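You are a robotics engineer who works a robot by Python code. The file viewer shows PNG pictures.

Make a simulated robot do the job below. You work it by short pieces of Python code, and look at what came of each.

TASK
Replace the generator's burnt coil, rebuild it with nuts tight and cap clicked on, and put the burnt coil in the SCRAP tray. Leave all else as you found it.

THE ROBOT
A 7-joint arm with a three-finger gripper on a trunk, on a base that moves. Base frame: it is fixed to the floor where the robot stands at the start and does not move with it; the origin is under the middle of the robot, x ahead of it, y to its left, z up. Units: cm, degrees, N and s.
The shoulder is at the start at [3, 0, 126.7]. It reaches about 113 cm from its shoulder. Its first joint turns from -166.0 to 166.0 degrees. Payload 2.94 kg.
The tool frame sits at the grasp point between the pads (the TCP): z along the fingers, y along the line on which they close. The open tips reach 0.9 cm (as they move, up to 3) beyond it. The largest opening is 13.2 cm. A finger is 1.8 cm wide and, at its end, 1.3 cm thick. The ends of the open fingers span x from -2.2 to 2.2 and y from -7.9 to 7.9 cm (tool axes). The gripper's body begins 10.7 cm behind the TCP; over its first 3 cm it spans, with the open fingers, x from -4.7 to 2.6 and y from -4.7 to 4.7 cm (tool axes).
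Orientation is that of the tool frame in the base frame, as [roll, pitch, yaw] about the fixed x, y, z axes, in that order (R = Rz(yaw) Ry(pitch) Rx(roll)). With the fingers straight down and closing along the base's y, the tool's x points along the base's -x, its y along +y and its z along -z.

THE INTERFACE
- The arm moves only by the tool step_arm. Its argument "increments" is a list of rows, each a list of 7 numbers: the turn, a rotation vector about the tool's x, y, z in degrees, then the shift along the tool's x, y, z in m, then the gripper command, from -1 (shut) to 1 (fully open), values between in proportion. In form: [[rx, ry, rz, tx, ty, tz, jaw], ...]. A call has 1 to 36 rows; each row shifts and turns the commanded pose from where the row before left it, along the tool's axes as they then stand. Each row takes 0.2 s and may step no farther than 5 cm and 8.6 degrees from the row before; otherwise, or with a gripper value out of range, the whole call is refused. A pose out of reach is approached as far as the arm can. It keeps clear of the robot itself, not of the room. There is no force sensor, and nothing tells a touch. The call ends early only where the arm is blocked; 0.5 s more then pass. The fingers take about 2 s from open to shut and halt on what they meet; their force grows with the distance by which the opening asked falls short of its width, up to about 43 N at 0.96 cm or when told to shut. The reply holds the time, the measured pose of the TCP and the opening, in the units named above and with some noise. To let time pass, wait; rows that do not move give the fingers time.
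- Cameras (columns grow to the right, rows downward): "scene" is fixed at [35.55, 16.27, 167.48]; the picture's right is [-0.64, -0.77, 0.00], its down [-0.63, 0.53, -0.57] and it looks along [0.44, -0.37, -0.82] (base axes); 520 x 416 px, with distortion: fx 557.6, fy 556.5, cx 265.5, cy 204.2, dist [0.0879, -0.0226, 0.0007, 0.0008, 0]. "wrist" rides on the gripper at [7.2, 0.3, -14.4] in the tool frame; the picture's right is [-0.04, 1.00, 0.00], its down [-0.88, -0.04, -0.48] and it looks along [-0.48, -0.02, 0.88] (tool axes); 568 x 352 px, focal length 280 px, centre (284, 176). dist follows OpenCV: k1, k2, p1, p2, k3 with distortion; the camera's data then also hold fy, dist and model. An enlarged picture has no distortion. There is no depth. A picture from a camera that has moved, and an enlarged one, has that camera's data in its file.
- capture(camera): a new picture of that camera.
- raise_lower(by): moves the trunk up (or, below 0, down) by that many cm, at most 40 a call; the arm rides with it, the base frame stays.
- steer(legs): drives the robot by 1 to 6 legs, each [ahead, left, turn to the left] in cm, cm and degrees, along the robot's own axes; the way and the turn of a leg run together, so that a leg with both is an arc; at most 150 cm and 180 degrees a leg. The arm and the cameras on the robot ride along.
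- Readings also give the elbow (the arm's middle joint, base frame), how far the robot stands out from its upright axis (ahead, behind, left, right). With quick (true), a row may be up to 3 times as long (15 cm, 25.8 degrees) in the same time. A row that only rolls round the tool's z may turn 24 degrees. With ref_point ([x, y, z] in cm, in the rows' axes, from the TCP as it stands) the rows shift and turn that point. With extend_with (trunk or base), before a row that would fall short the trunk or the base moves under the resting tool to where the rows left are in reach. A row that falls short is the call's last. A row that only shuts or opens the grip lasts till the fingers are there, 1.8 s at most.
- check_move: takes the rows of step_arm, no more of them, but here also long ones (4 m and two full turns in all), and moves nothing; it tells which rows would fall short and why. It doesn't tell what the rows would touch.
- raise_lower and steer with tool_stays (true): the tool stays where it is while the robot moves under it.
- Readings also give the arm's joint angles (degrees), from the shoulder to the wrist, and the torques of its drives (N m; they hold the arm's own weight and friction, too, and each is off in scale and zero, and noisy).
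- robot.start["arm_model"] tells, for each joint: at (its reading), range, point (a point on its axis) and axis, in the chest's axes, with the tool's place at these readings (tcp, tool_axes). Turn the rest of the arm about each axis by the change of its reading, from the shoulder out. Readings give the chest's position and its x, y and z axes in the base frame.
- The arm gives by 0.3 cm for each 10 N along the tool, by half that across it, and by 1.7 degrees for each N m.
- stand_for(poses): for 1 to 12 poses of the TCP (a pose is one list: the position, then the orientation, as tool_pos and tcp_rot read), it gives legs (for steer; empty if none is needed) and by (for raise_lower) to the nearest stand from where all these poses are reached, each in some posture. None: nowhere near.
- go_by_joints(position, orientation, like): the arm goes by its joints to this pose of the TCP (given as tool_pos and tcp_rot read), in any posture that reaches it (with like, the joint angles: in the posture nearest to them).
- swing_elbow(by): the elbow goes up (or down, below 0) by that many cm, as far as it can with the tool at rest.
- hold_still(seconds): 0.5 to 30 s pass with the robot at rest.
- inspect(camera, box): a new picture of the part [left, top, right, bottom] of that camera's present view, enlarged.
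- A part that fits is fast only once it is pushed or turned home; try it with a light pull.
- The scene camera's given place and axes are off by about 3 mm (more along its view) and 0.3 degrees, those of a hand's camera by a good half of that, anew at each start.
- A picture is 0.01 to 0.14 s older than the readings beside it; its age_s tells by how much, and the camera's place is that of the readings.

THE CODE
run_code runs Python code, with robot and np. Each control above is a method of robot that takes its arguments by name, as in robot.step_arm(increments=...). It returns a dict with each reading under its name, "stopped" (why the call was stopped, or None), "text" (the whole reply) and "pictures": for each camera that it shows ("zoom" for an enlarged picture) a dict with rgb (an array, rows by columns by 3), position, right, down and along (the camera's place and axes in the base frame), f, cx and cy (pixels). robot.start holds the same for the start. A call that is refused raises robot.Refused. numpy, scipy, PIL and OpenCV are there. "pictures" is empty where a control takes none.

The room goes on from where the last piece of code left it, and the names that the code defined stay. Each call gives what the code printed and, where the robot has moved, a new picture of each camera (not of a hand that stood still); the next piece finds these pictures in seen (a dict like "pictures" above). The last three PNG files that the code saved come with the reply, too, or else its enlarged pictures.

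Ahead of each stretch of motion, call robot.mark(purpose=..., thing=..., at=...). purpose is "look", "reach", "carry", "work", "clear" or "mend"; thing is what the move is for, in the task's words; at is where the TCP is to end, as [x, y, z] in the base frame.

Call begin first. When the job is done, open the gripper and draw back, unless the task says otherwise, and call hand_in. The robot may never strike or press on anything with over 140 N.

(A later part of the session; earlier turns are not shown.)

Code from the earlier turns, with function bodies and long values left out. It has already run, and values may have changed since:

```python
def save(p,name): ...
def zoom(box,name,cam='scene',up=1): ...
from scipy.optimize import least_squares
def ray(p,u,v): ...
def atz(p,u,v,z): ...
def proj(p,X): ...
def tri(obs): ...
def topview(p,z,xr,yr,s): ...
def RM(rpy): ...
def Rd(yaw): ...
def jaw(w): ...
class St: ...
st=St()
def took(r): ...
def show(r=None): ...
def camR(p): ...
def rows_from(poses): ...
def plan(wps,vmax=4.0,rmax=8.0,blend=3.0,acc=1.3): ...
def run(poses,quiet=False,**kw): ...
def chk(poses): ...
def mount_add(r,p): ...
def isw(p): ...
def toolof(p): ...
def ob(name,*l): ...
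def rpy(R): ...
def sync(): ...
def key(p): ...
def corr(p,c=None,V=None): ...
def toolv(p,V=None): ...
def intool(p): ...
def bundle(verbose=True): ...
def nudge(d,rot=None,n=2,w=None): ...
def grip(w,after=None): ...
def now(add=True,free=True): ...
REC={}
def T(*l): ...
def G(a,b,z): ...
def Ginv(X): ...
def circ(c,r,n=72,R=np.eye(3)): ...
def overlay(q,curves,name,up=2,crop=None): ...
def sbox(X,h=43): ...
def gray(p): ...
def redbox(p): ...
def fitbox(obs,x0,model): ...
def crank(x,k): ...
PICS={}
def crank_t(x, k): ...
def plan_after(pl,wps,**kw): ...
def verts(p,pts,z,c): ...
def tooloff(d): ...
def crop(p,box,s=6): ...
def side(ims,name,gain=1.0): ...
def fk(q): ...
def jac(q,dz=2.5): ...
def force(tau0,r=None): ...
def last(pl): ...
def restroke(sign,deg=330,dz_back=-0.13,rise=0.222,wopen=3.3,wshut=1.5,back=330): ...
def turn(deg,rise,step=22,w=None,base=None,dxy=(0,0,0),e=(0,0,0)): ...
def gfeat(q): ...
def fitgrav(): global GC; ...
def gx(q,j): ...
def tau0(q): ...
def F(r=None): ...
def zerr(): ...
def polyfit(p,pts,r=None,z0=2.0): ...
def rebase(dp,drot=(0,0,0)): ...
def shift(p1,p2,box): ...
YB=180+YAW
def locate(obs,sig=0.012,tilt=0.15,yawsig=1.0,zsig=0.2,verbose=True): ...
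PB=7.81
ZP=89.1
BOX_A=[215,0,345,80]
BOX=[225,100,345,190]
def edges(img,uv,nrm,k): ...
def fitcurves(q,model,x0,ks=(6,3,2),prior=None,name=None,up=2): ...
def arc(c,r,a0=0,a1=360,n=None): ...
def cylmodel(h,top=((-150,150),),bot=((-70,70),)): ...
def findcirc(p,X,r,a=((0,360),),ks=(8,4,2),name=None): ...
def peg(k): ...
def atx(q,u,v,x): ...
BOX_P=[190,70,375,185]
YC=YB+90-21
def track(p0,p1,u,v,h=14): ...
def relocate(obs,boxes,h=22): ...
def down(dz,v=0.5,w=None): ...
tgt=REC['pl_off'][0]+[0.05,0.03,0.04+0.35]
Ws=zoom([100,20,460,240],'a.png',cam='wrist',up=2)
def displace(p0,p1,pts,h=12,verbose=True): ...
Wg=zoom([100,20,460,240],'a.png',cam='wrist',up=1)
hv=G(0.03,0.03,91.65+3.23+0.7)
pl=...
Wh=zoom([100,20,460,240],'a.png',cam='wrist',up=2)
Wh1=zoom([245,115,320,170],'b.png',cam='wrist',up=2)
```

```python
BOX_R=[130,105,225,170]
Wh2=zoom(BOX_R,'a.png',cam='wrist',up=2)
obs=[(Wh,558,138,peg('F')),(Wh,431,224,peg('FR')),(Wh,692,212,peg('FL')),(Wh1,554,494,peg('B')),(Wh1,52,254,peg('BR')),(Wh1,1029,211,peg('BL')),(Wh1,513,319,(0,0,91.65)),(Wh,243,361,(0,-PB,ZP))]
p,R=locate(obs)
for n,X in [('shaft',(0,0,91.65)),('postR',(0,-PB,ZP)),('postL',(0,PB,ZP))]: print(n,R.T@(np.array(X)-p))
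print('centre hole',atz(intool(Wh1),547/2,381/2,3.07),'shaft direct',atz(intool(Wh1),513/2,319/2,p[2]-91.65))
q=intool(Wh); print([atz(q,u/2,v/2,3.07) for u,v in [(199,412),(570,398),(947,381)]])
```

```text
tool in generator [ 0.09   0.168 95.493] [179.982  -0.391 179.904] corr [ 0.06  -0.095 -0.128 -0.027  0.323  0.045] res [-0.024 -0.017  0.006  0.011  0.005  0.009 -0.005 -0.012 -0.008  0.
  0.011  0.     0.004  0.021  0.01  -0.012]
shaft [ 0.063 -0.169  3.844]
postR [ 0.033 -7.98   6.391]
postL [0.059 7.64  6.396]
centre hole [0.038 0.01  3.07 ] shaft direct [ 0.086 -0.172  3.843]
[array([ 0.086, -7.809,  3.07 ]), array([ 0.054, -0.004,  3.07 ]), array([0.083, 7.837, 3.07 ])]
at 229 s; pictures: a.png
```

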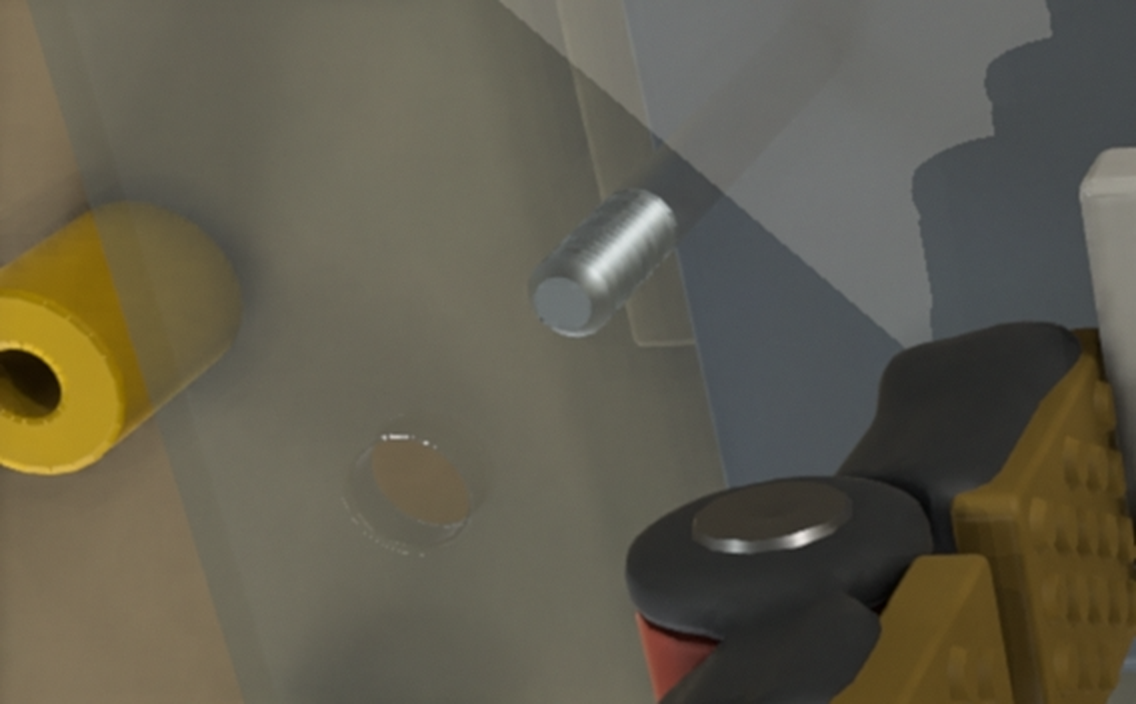

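```python
run(nudge([0.02,-0.175,0.35],rot=[0,0,-0.08]),quiet=True); now()
Wh1b=zoom([245,115,320,170],'b.png',cam='wrist',up=1)
u,v,c=track(Wh1,Wh1b,513,319,20); s=atz(intool(Wh1b),u/2,v/2,3.843-0.35); print('shaft',s,c)
if np.hypot(s[0]-0.045,s[1]-0.005)<0.07:
    run(down(0.75,0.3),quiet=True); now(free=False); f=F(); print(f,zerr())
    if f[2]<4:
        run(down(1.75,0.8),quiet=True); now(free=False); print(F(),zerr())
Wh2=zoom(BOX_R,'a.png',cam='wrist',up=2); Wh=zoom([100,20,460,240],'c.png',cam='wrist',up=2)
```

```text
tool [ 69.588 -16.707  95.219] err [ 0.089  0.153 -0.011] rot err [ 0.029  0.003 -0.221]
shaft [0.127 0.059 3.493] 0.9675874710083008
at 230 s; pictures: scene, wrist, b.png, a.png, c.png
```

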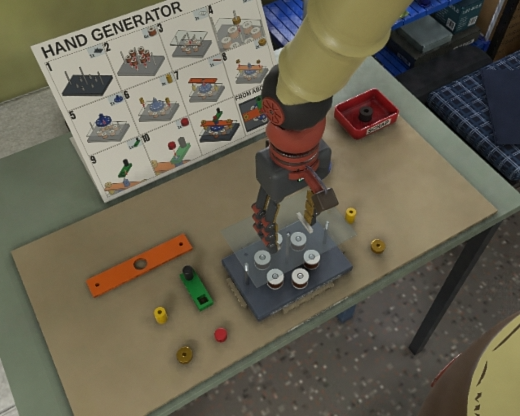

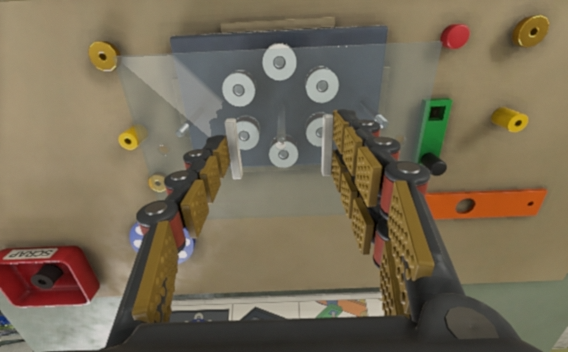

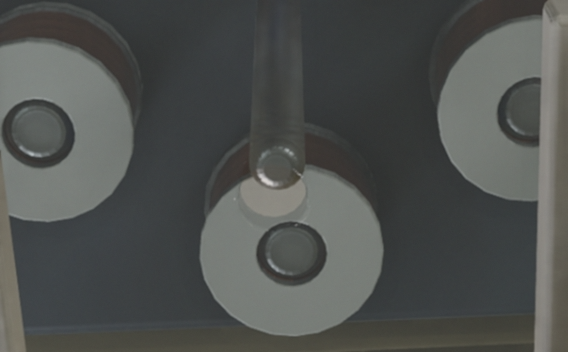

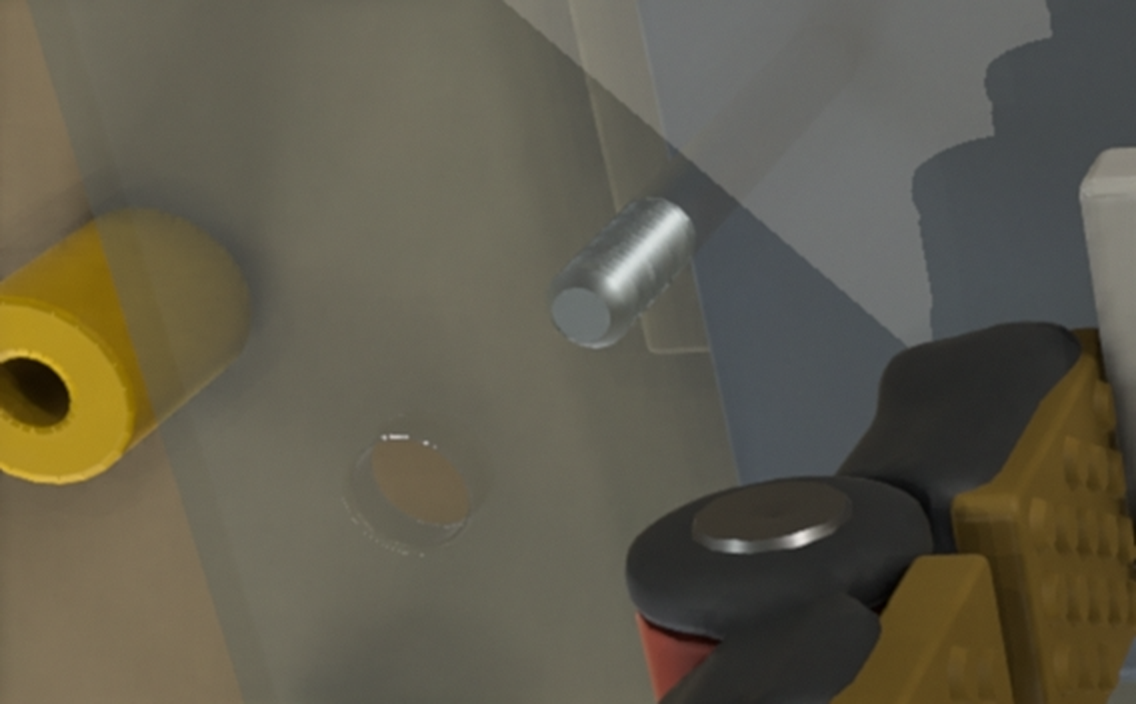

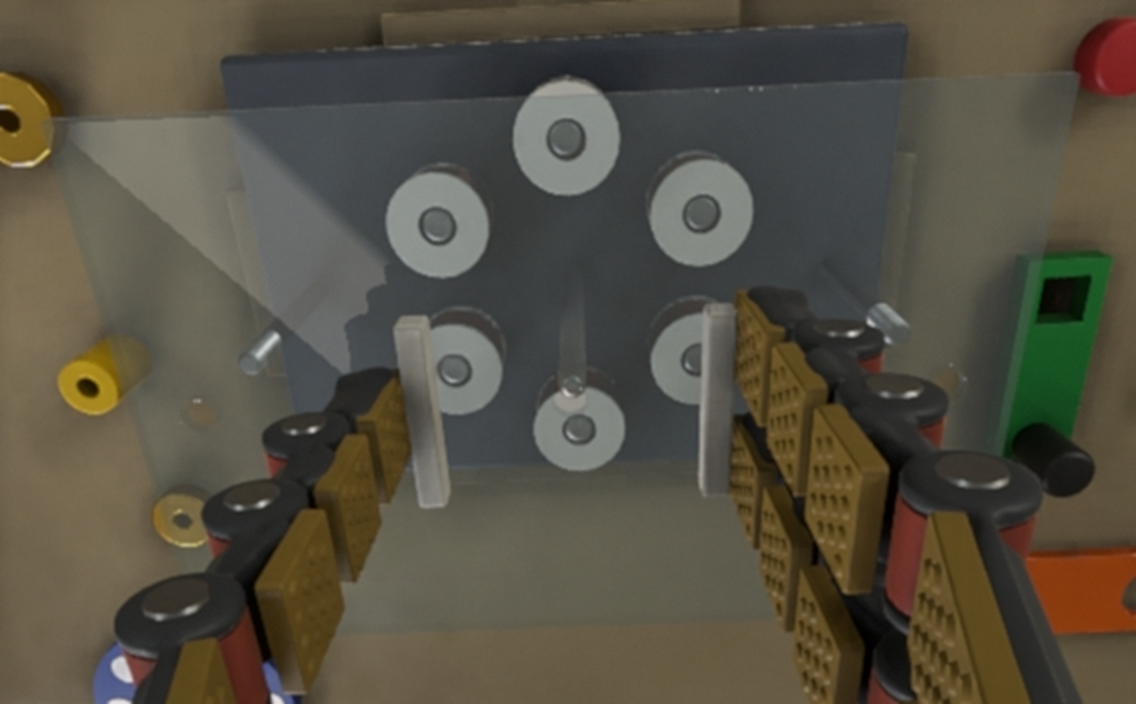

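```python
pl=nudge([0.07,0.045,0.1],n=1); pl=plan_after(pl,[dict(p=pl[-1][0]+[0,0,-0.6],v=0.3)])
run(pl,quiet=True); now(free=False); f=F(); print(f,zerr())
Wh1b=zoom([245,115,320,170],'b.png',cam='wrist',up=1)
if f[2]<4 and zerr()<0.22:
    run(down(1.8,0.8),quiet=True); now(free=False); print(F(),zerr())
Wh2=zoom(BOX_R,'a.png',cam='wrist',up=2); Wh=zoom([100,20,460,240],'c.png',cam='wrist',up=2)
```

```text
tool [ 69.49  -16.625  94.524] err [ 0.053  0.179 -0.006] rot err [ 0.058 -0.042 -0.187]
[ 1.425  1.172 -1.249] 0.011839428340920222
   tool [ 69.488 -16.681  92.71 ] err [ 0.051  0.123 -0.02 ] rot err [ 0.114 -0.105 -0.099]
[ 2.13   3.591 -0.907] 0.01006730277141088
at 232 s; pictures: scene, wrist, b.png, a.png, c.png
```

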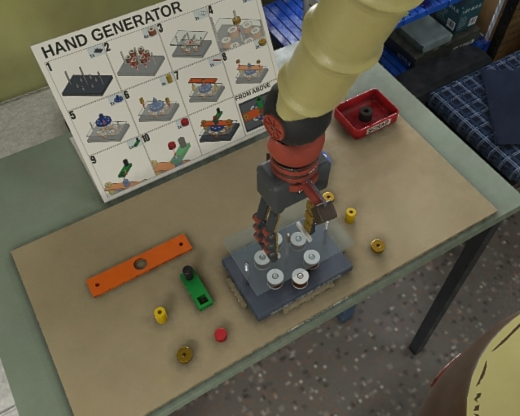

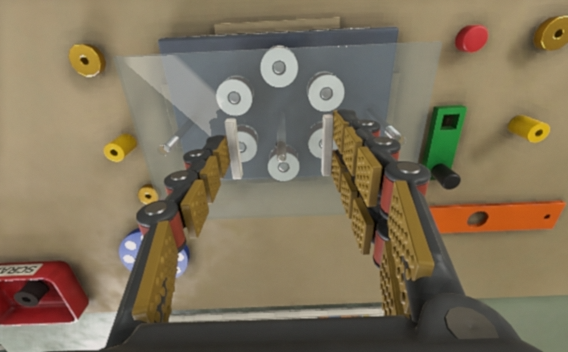

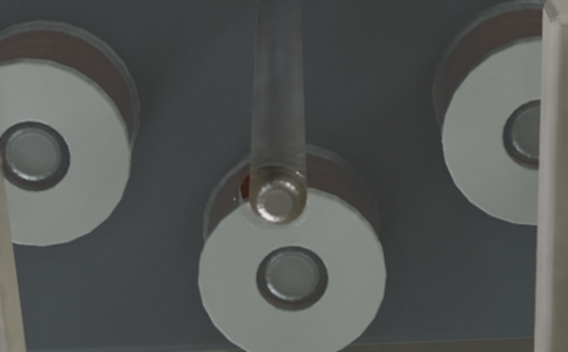

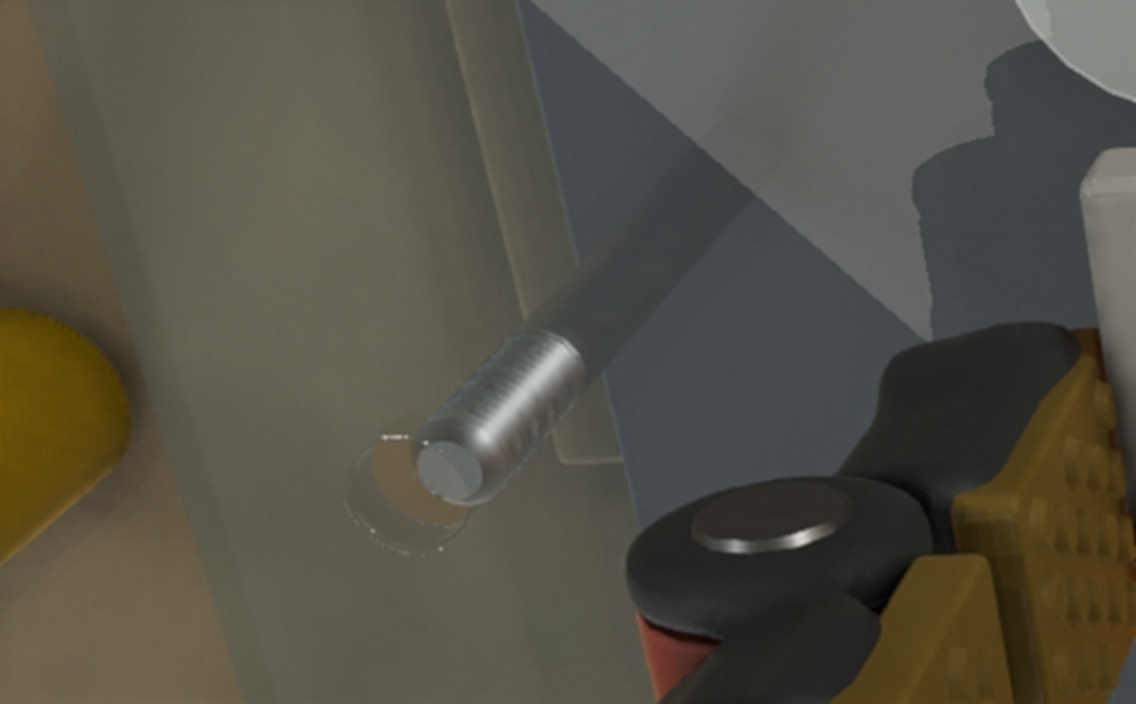

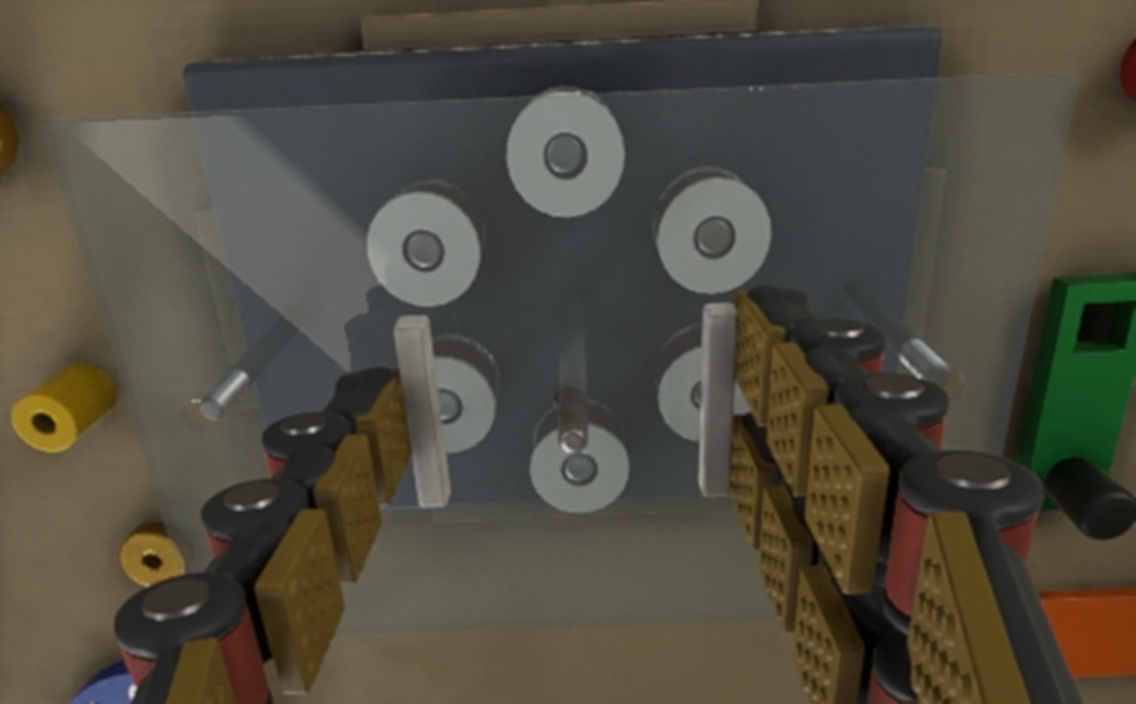

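```python
Wh3=zoom([350,100,445,165],'a.png',cam='wrist',up=2)
obs=[(Wh,565,155,peg('F')),(Wh,423,250,peg('FR')),(Wh,714,237,peg('FL')),(Wh,579,469,peg('B')),(Wh,573,440,(0,0,91.65)),(Wh2,450,472,(0,-PB,ZP))]
p,R=locate(obs)
for n,X in [('shaft',(0,0,89.5)),('postR',(0,-PB,ZP)),('postL',(0,PB,ZP))]: print(n,R.T@(np.array(X)-p))
print('hole R',atz(intool(Wh2),421/2,481/2,3.07),'post R',atz(intool(Wh2),450/2,472/2,p[2]-ZP))
```

```text
tool in generator [ 0.003 -0.069 92.637] [179.758  -0.386 179.879] corr [ 0.032 -0.099 -0.073  0.114  0.471 -0.102] res [-0.029 -0.016  0.012  0.012 -0.008 -0.006  0.014 -0.003  0.007  0.05
  0.005 -0.034]
shaft [-0.018  0.056  3.137]
postR [-0.037 -7.756  3.504]
postL [-0.004  7.864  3.571]
hole R [ 0.054 -7.759  3.07 ] post R [-0.084 -7.784  3.537]
at 232 s; pictures: a.png
```

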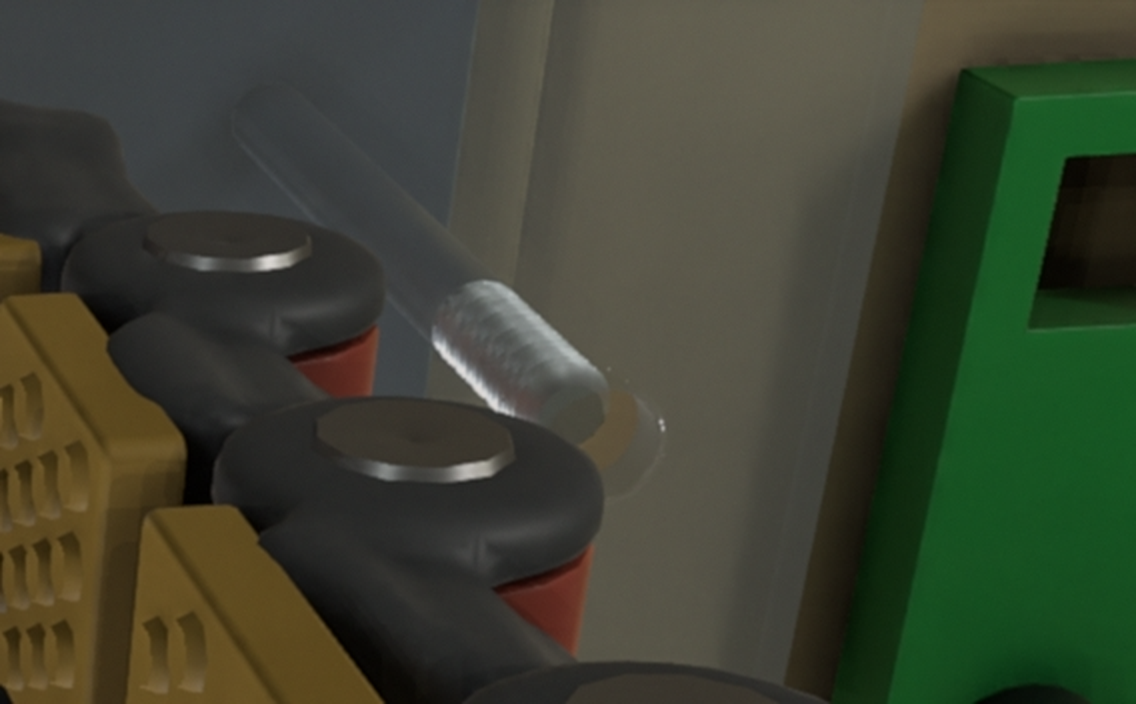

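```python
print('hole L',atz(intool(Wh3),601/2,433/2,3.07),'post L',atz(intool(Wh3),575/2,419/2,p[2]-ZP))
pl=nudge([-0.11,0.1,0.08],n=1,rot=[0,0,-0.15]); pl=plan_after(pl,[dict(p=pl[-1][0]+[0,0,-0.65],v=0.3)])
run(pl,quiet=True); now(free=False); f=F(); print(f,zerr())
Wh2=zoom(BOX_R,'a.png',cam='wrist',up=1); Wh3=zoom([350,100,445,165],'b.png',cam='wrist',up=1)
if f[2]<3.5 and zerr()<0.2:
    run(down(92.637-0.73-87.78,1.0),quiet=True); now(free=False); print(F(),zerr())
Wh=zoom([100,20,460,240],'c.png',cam='wrist',up=2)
```

```text
hole L [0.026 7.874 3.07 ] post L [-0.065  7.901  3.537]
   tool [ 69.425 -16.628  91.906] err [-0.136  0.095 -0.094] rot err [-0.006 -0.051 -0.23 ]
[ 0.119 -0.293 -1.196] -0.0567671261267364
   tool [ 69.375 -16.946  87.675] err [-0.186 -0.223 -0.198] rot err [-0.096 -0.018 -0.273]
[ 0.072 -1.425 -0.635] -0.07572196380134244
at 234 s; pictures: scene, wrist, a.png, b.png, c.png
```

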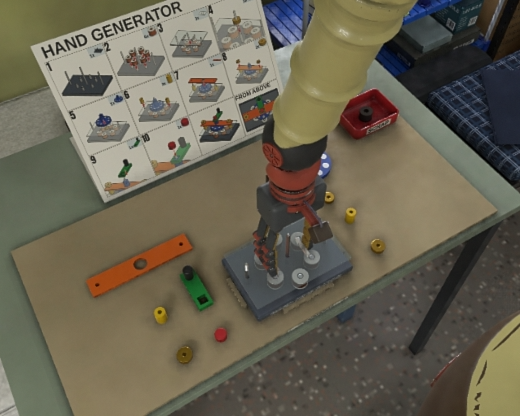

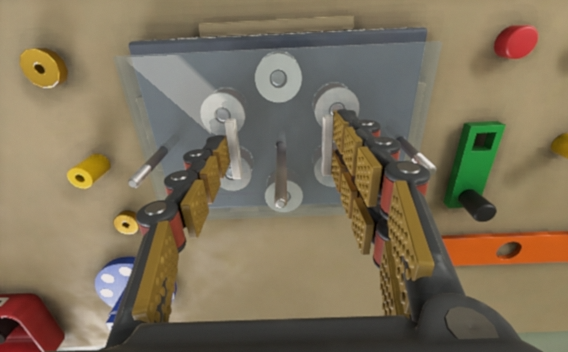

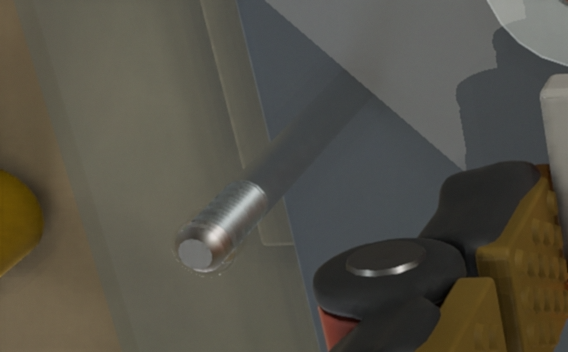

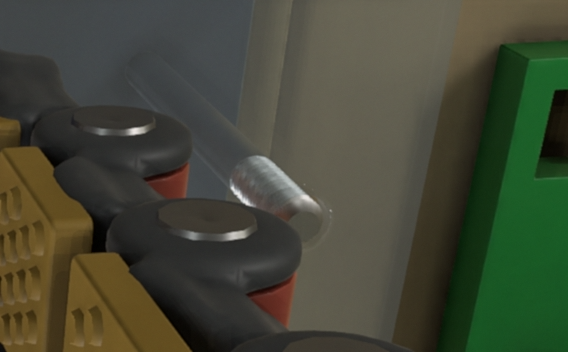

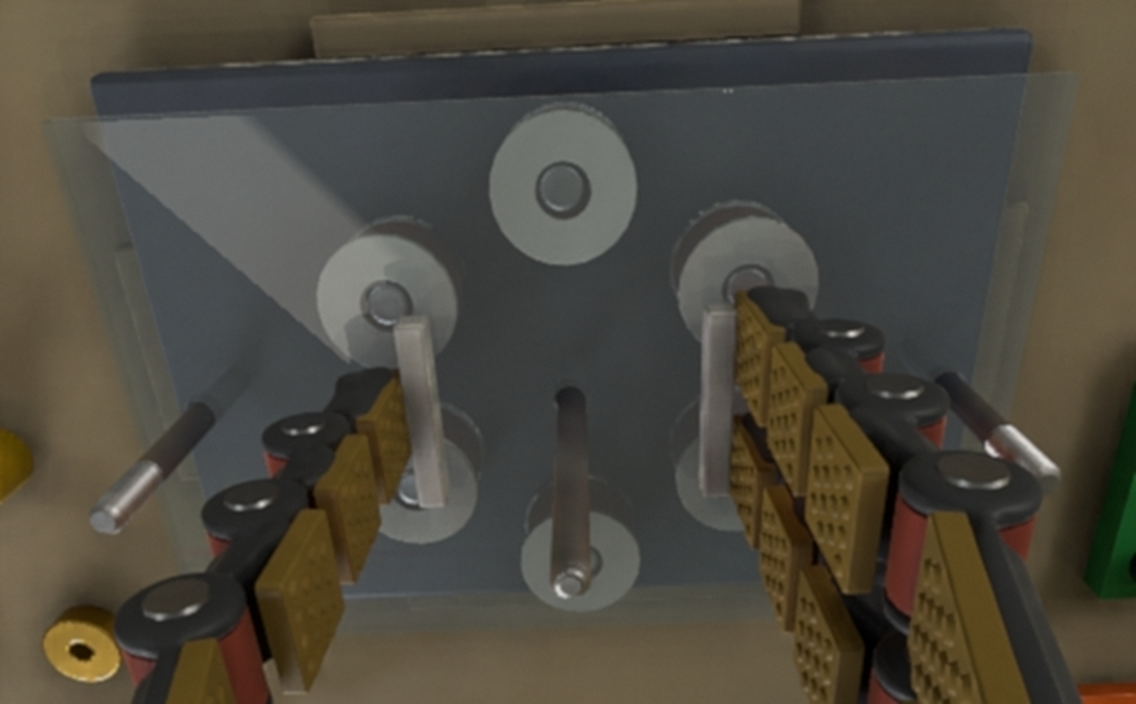

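```python
robot.mark(purpose='clear',thing='clear plate',at=list(st.cp+[0,0,7]))
run(grip(7.5,nudge([0,0,0.08],n=1)),quiet=True)
tgt=REC['wa_off'][0]+[0.05,0.03,0.04+0.25]
robot.mark(purpose='reach',thing='washer',at=list(tgt))
pl=plan([dict(p=st.cp+[0,0,4.5],v=2.5,b=.3),dict(p=st.cp+[0,0,9],R=Rd(YB+12),b=2),dict(p=tgt+[0,0,11],R=Rd(YB+72),b=4,w=3.3),dict(p=tgt+[0,0,3.5],R=Rd(YB+90),v=3,b=.3),dict(p=tgt,v=1.2)],rmax=8.5)
print(np.array([[*Ginv(p[0]),rpy(p[1])[2],p[2]] for p in pl]))
run(pl); now()
Ws=zoom(BOX,'a.png',cam='wrist',up=2); S16=zoom([225,205,355,310],'c.png',up=2)
```

```text
[[   0.05     0.      88.687  170.93     7.5  ]
 [   0.05     0.      90.755  170.93     7.5  ]
 [   0.05     0.      93.067  172.955    7.5  ]
 [   0.12    -0.123   95.705 -179.74     7.5  ]
 [   0.856   -1.405   96.628 -171.54     3.3  ]
 [   1.98    -3.365   96.443 -163.341    3.3  ]
 [   3.113   -5.341   96.238 -155.141    3.3  ]
 [   4.247   -7.318   96.033 -146.941    3.3  ]
 [   5.38    -9.294   95.827 -138.742    3.3  ]
 [   6.514  -11.27    95.622 -130.542    3.3  ]
 [   7.466  -12.931   95.083 -122.343    3.3  ]
 [   8.149  -14.121   93.615 -114.143    3.3  ]
 [   8.344  -14.462   90.829 -106.593    3.3  ]
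 [   8.344  -14.462   88.615 -101.279    3.3  ]
 [   8.344  -14.462   87.339  -99.3      3.3  ]
 [   8.344  -14.462   86.181  -99.3      3.3  ]
 [   8.344  -14.462   85.024  -99.3      3.3  ]
 [   8.344  -14.462   84.29   -99.3      3.3  ]]
t 240.1 pos [ 75.49 -32.41  84.34] rot [-179.8    0.   -99.4] w 3.29 stop None
   q [ 13.3  33.3  38.9  86.5   0.1  20.8 -94. ] tau [  1.4  -27.62 -18.96  -6.99   0.18   0.96   0.25] chest [ 20.18 -20.09 126.78]
   meas-cmd [ 0.08  -0.074  0.05 ] [-0.032 -0.197 -0.1  ]
   tool [ 75.421 -32.554  84.234] err [ 0.011 -0.218 -0.056] rot err [-0.092 -0.207 -0.095]
at 240 s; pictures: scene, wrist, a.png, c.png
```

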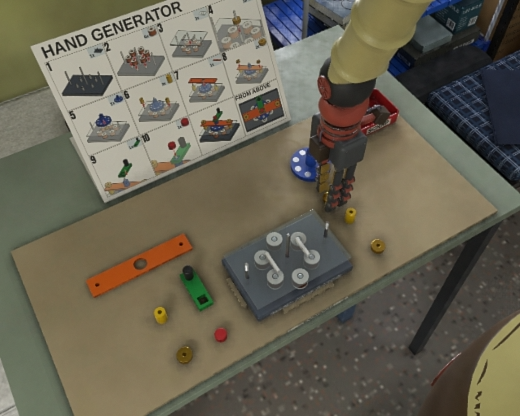

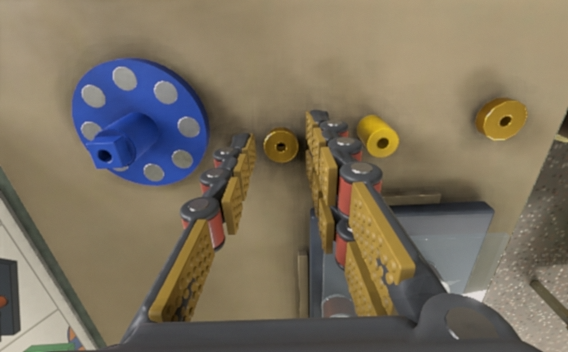

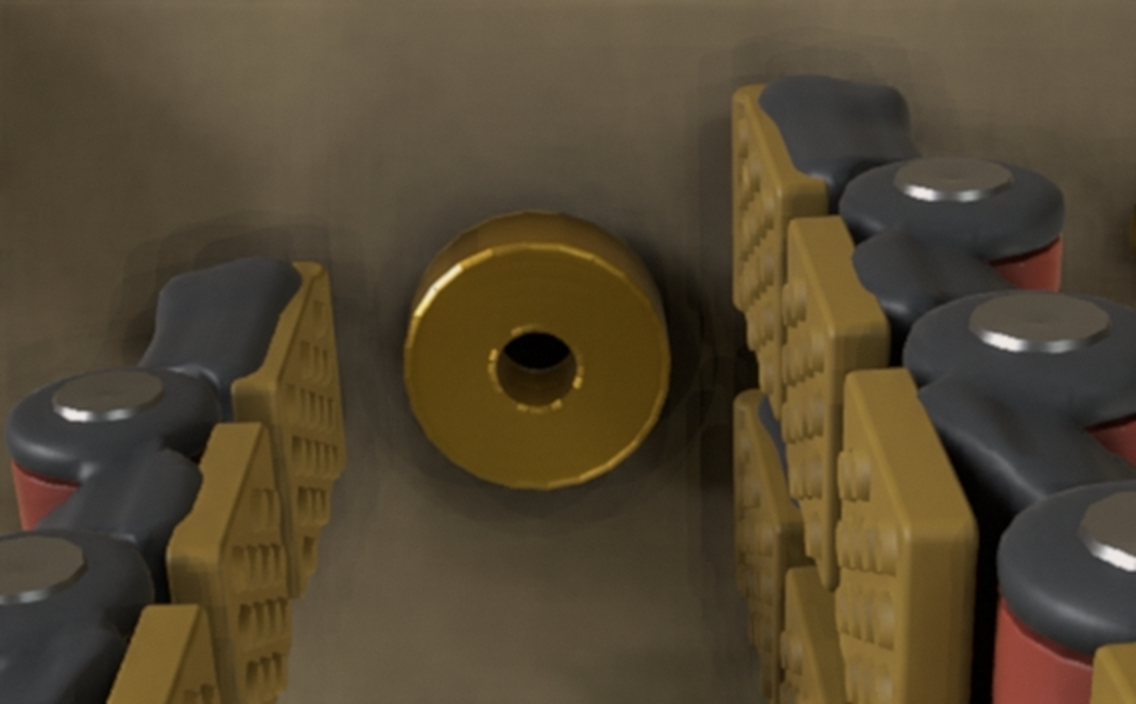

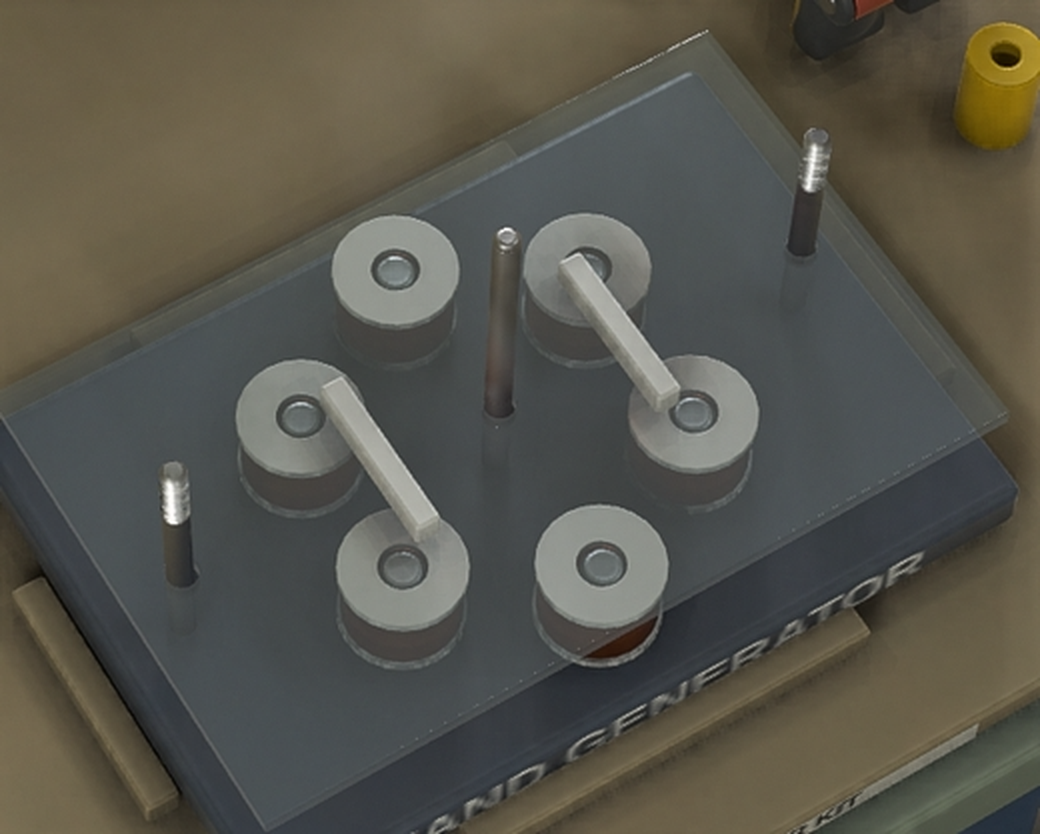

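```python
wm=lambda x:[arc(x[:3]+[0,0,.04],1.1,85,275),arc(x[:3]+[0,0,0.76],1.1,-70,70)]
wm2=lambda x:[arc(x[:3]+[0,0,.04],1.1,115,245),arc(x[:3]+[0,0,0.76],1.1,-55,55)]
x0,e=fitcurves(intool(PICS['wa_dn']),wm2,[0,0.05,2.33],ks=(5,3,2),prior=[1,1,.01]); print('held before',x0,e)
x1,e=fitcurves(intool(PICS['wa_rel']),wm,[0.08,0.07,2.35],ks=(5,3,2)); print('released',x1,e)
x2,e=fitcurves(intool(Ws),wm,atz(intool(Ws),537/2,368/2,2.6),ks=(5,3,2),name='a.png'); print('now',x2,e)
```

```text
held before [-0.052  0.081  2.233] 0.26271157610339346
released [0.044 0.087 2.275] 0.1956858160017238
now [0.053 0.025 2.582] 0.2171789338459651
at 240 s; pictures: a.png
```

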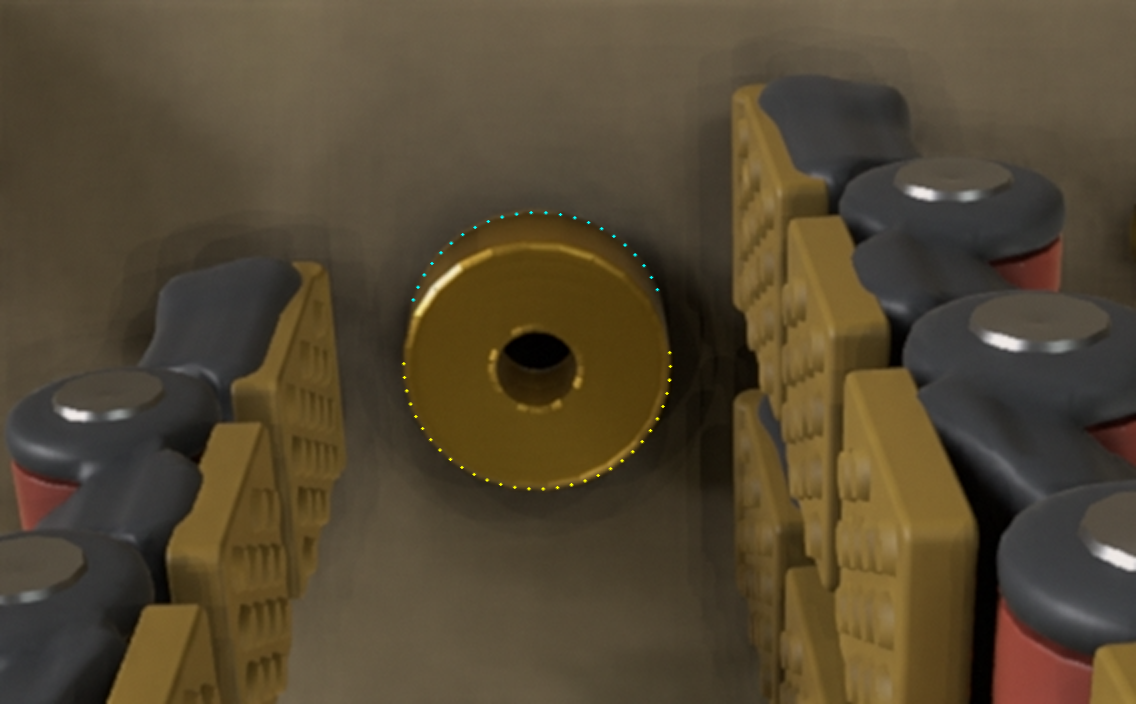

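```python
run(grip(1.2,nudge([0.08,-0.055,0.26])),quiet=True); now(free=False); print(st.w)
robot.mark(purpose='carry',thing='washer',at=list(G(0,0,87.95)))
hv=G(0.06,0.0,95.4)
pl=plan([dict(p=st.cp+[0,0,3],v=2,b=1),dict(p=G(7.5,-13,96.8),b=4),dict(p=hv+[0,0,1.6],R=Rd(YB+90),v=3.2,b=1.5),dict(p=hv,v=1.0)])
run(pl); now()
BOX_W=[195,0,375,215]
Wh=zoom([205,60,365,215],'a.png',cam='wrist',up=2); Wg=zoom(BOX,'b.png',cam='wrist',up=2); WhR=zoom(BOX_A,'c.png',cam='wrist',up=2)
```

```text
tool [ 75.347 -32.541  84.037] err [-0.104 -0.118  0.007] rot err [-0.039 -0.055 -0.131]
2.03
t 245.0 pos [ 69.6  -16.79  95.46] rot [-180.    -0.1  -99.4] w 2.03 stop None
   q [ -3.8  14.3  39.2 102.4  -0.1  23.8 -76.7] tau [  1.68 -20.61 -18.72  -7.74   0.25   0.88   0.22] chest [ 20.05 -19.95 126.8 ]
   meas-cmd [ 0.029 -0.065  0.06 ] [-0.099  0.016 -0.1  ]
   tool [ 69.471 -16.822  95.343] err [-0.101 -0.097 -0.057] rot err [-0.124  0.078 -0.112]
at 245 s; pictures: scene, wrist, a.png, b.png, c.png
```

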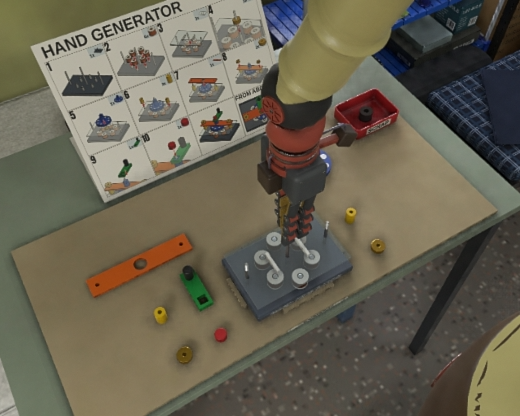

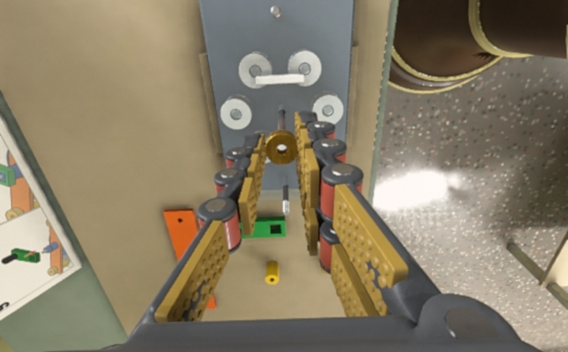

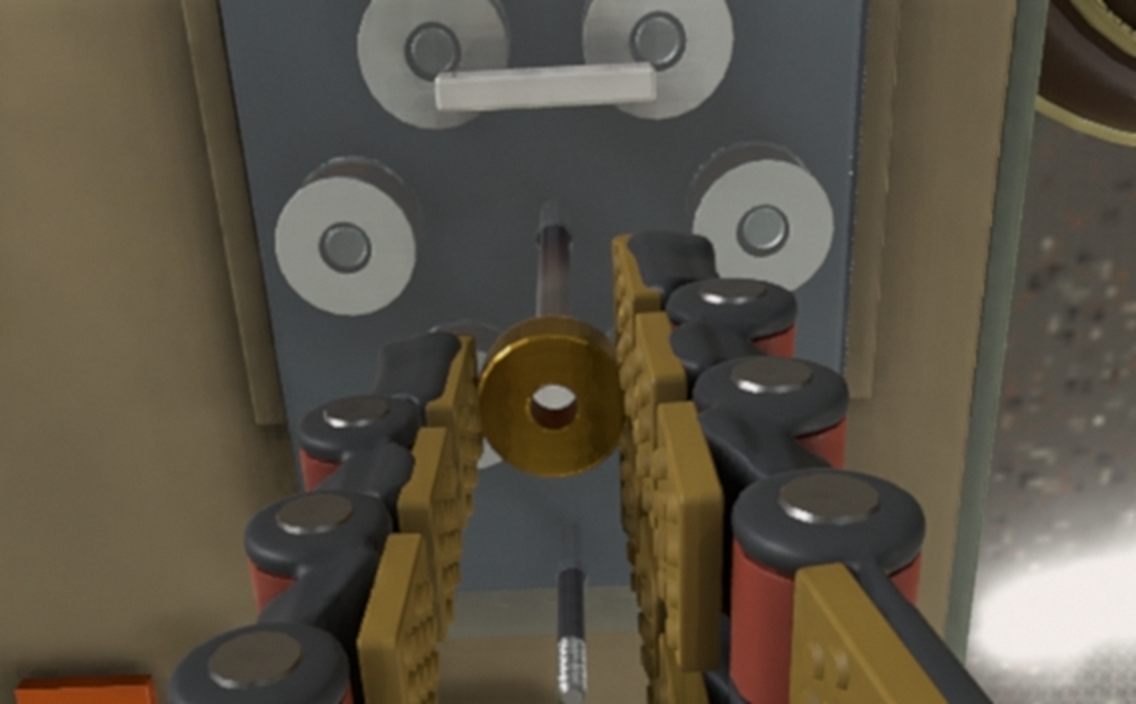

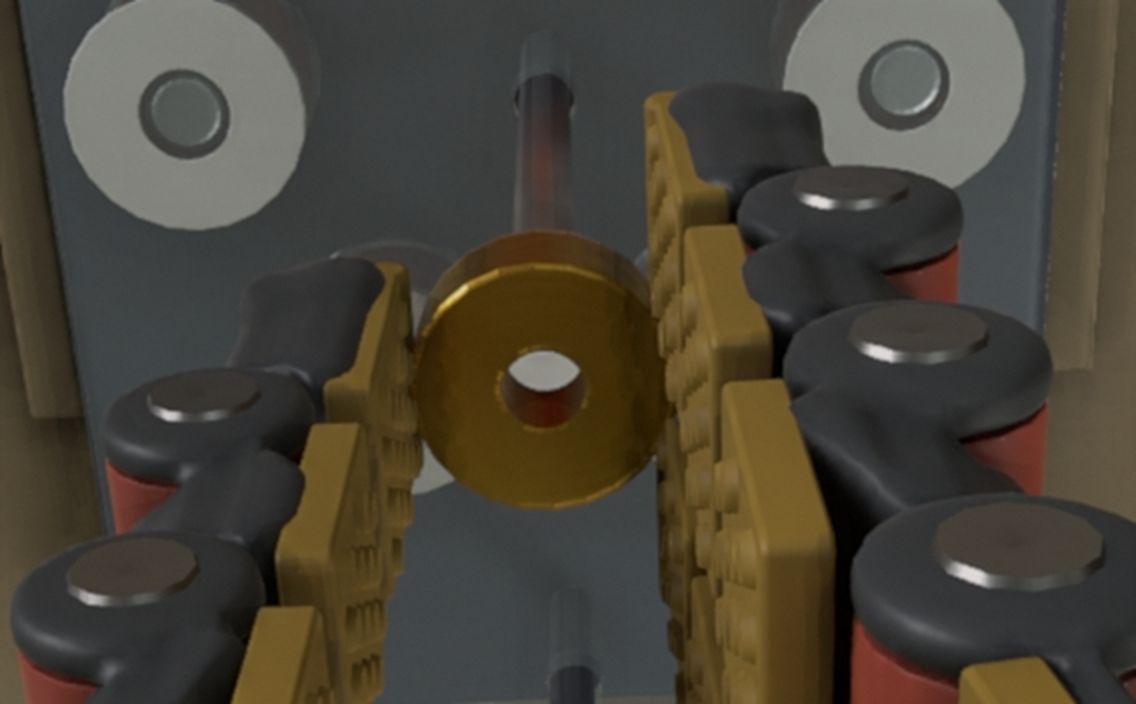

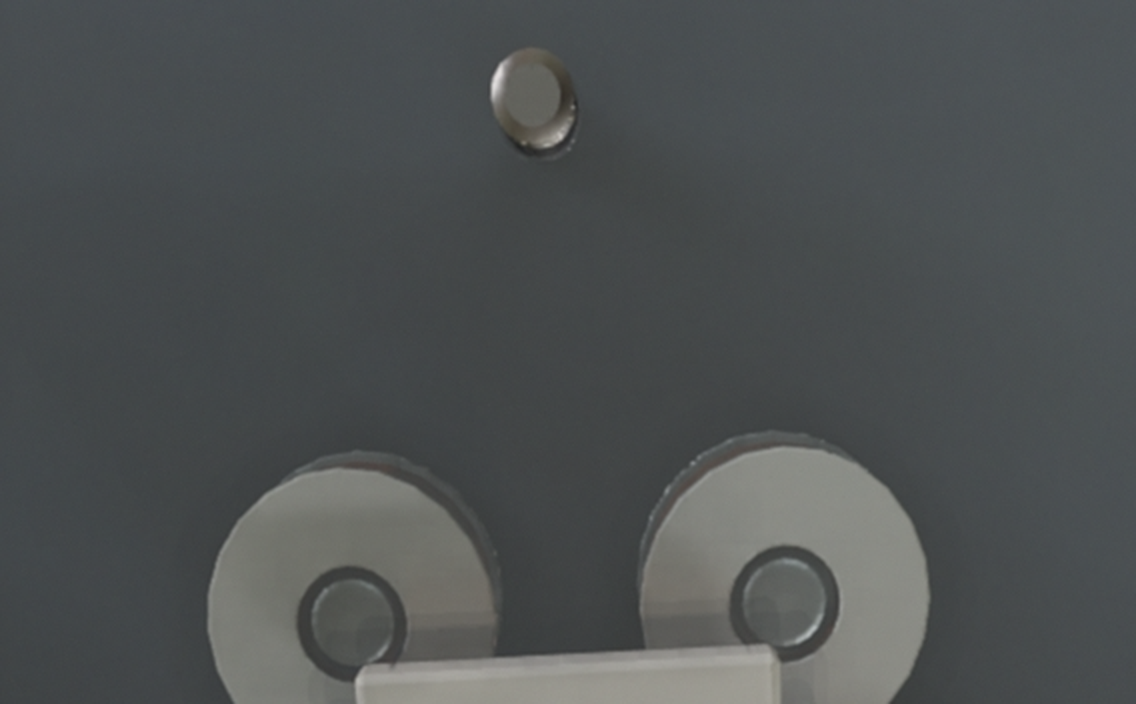

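```python
BOX_L2=[250,170,320,230]
WhL=zoom(BOX_L2,'a.png',cam='wrist',up=2)
x0,e=fitcurves(intool(Wg),wm2,[0,0.05,2.3],ks=(5,3,2)); print('washer held',x0,e, atz(intool(Wg),543/2,389/2,2.3))
```

```text
washer held [-0.087  0.075  2.475] 0.2521387340586953 [0.011 0.071 2.3  ]
at 245 s; pictures: a.png
```

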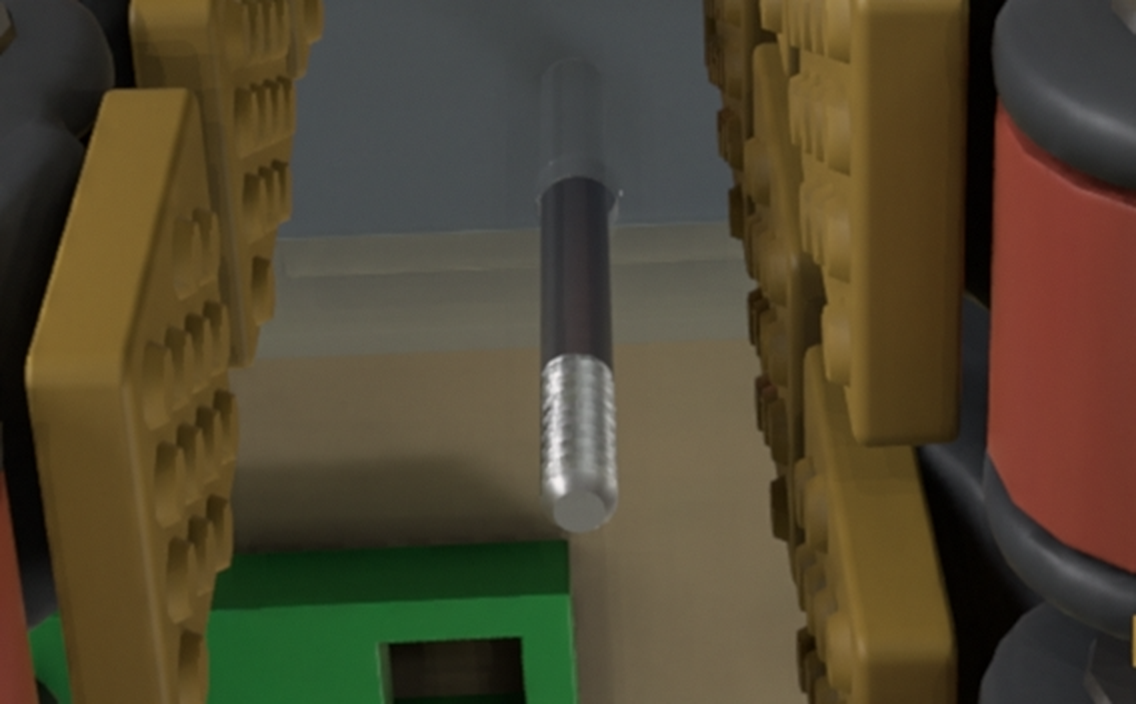

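```python
obs=[(WhR,532,95,(0,-PB,ZP)),(WhL,580,511,(0,PB,ZP)),(WhR,352,622,peg('BR')),(WhR,784,602,peg('FR')),(Wg,186,112,peg('B')),(Wg,907,80,peg('F'))]
p,R=locate(obs); s=R.T@(np.array([0,0,91.68])-p); print('shaft top in tool',s)
pw=PICS['wa_on']
p2,R2=locate([(pw,378,90,peg('BR')),(pw,700,76,peg('FR')),(pw,260,355,peg('B')),(pw,546,627,(0,0,91.68))]); print('at removal, shaft at washer',R2.T@(np.array([0,0,85.2])-p2))
```

```text
tool in generator [ 0.06  -0.031 95.325] [-179.85    -0.104  -90.143] corr [ 0.084  0.082 -0.018  0.031 -0.207 -0.031] res [ 0.005 -0.003  0.005 -0.009 -0.     0.003  0.005 -0.003 -0.012  0.009
 -0.005  0.004]
shaft top in tool [-0.037  0.07   3.645]
tool in generator [ 0.022 -0.028 87.901] [-179.852   -0.405  -89.931] corr [-0.04   0.224  0.066 -0.363 -0.076  0.148] res [ 0.005 -0.005 -0.024 -0.     0.01  -0.017  0.009  0.024]
at removal, shaft at washer [-0.047  0.029  2.7  ]
at 245 s; pictures: none, as the robot has not moved
```

```python
run(down(1.0,0.35),quiet=True); now(free=False); f=F(); print(f,zerr())
Wg=zoom(BOX,'a.png',cam='wrist',up=1)
if f[2]<3.5 and zerr()<0.2:
    run(plan([dict(p=st.cp+[0,0,-5.6],v=1.5),dict(p=st.cp+[0,0,-6.33],v=0.5)]),quiet=True); now(free=False); print(F(),zerr())
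Wh=zoom([205,70,365,220],'b.png',cam='wrist',up=2)
```

```text
tool [ 69.477 -16.93   94.5  ] err [-0.094 -0.205  0.1  ] rot err [-0.112 -0.133 -0.136]
[ 1.555 -0.245 -0.165] 0.04482735017590045
   tool [ 69.464 -16.773  88.034] err [-0.108 -0.048 -0.036] rot err [-0.084 -0.157 -0.14 ]
[1.82 0.75 1.43] -0.01314648550567199
at 248 s; pictures: scene, wrist, a.png, b.png
```

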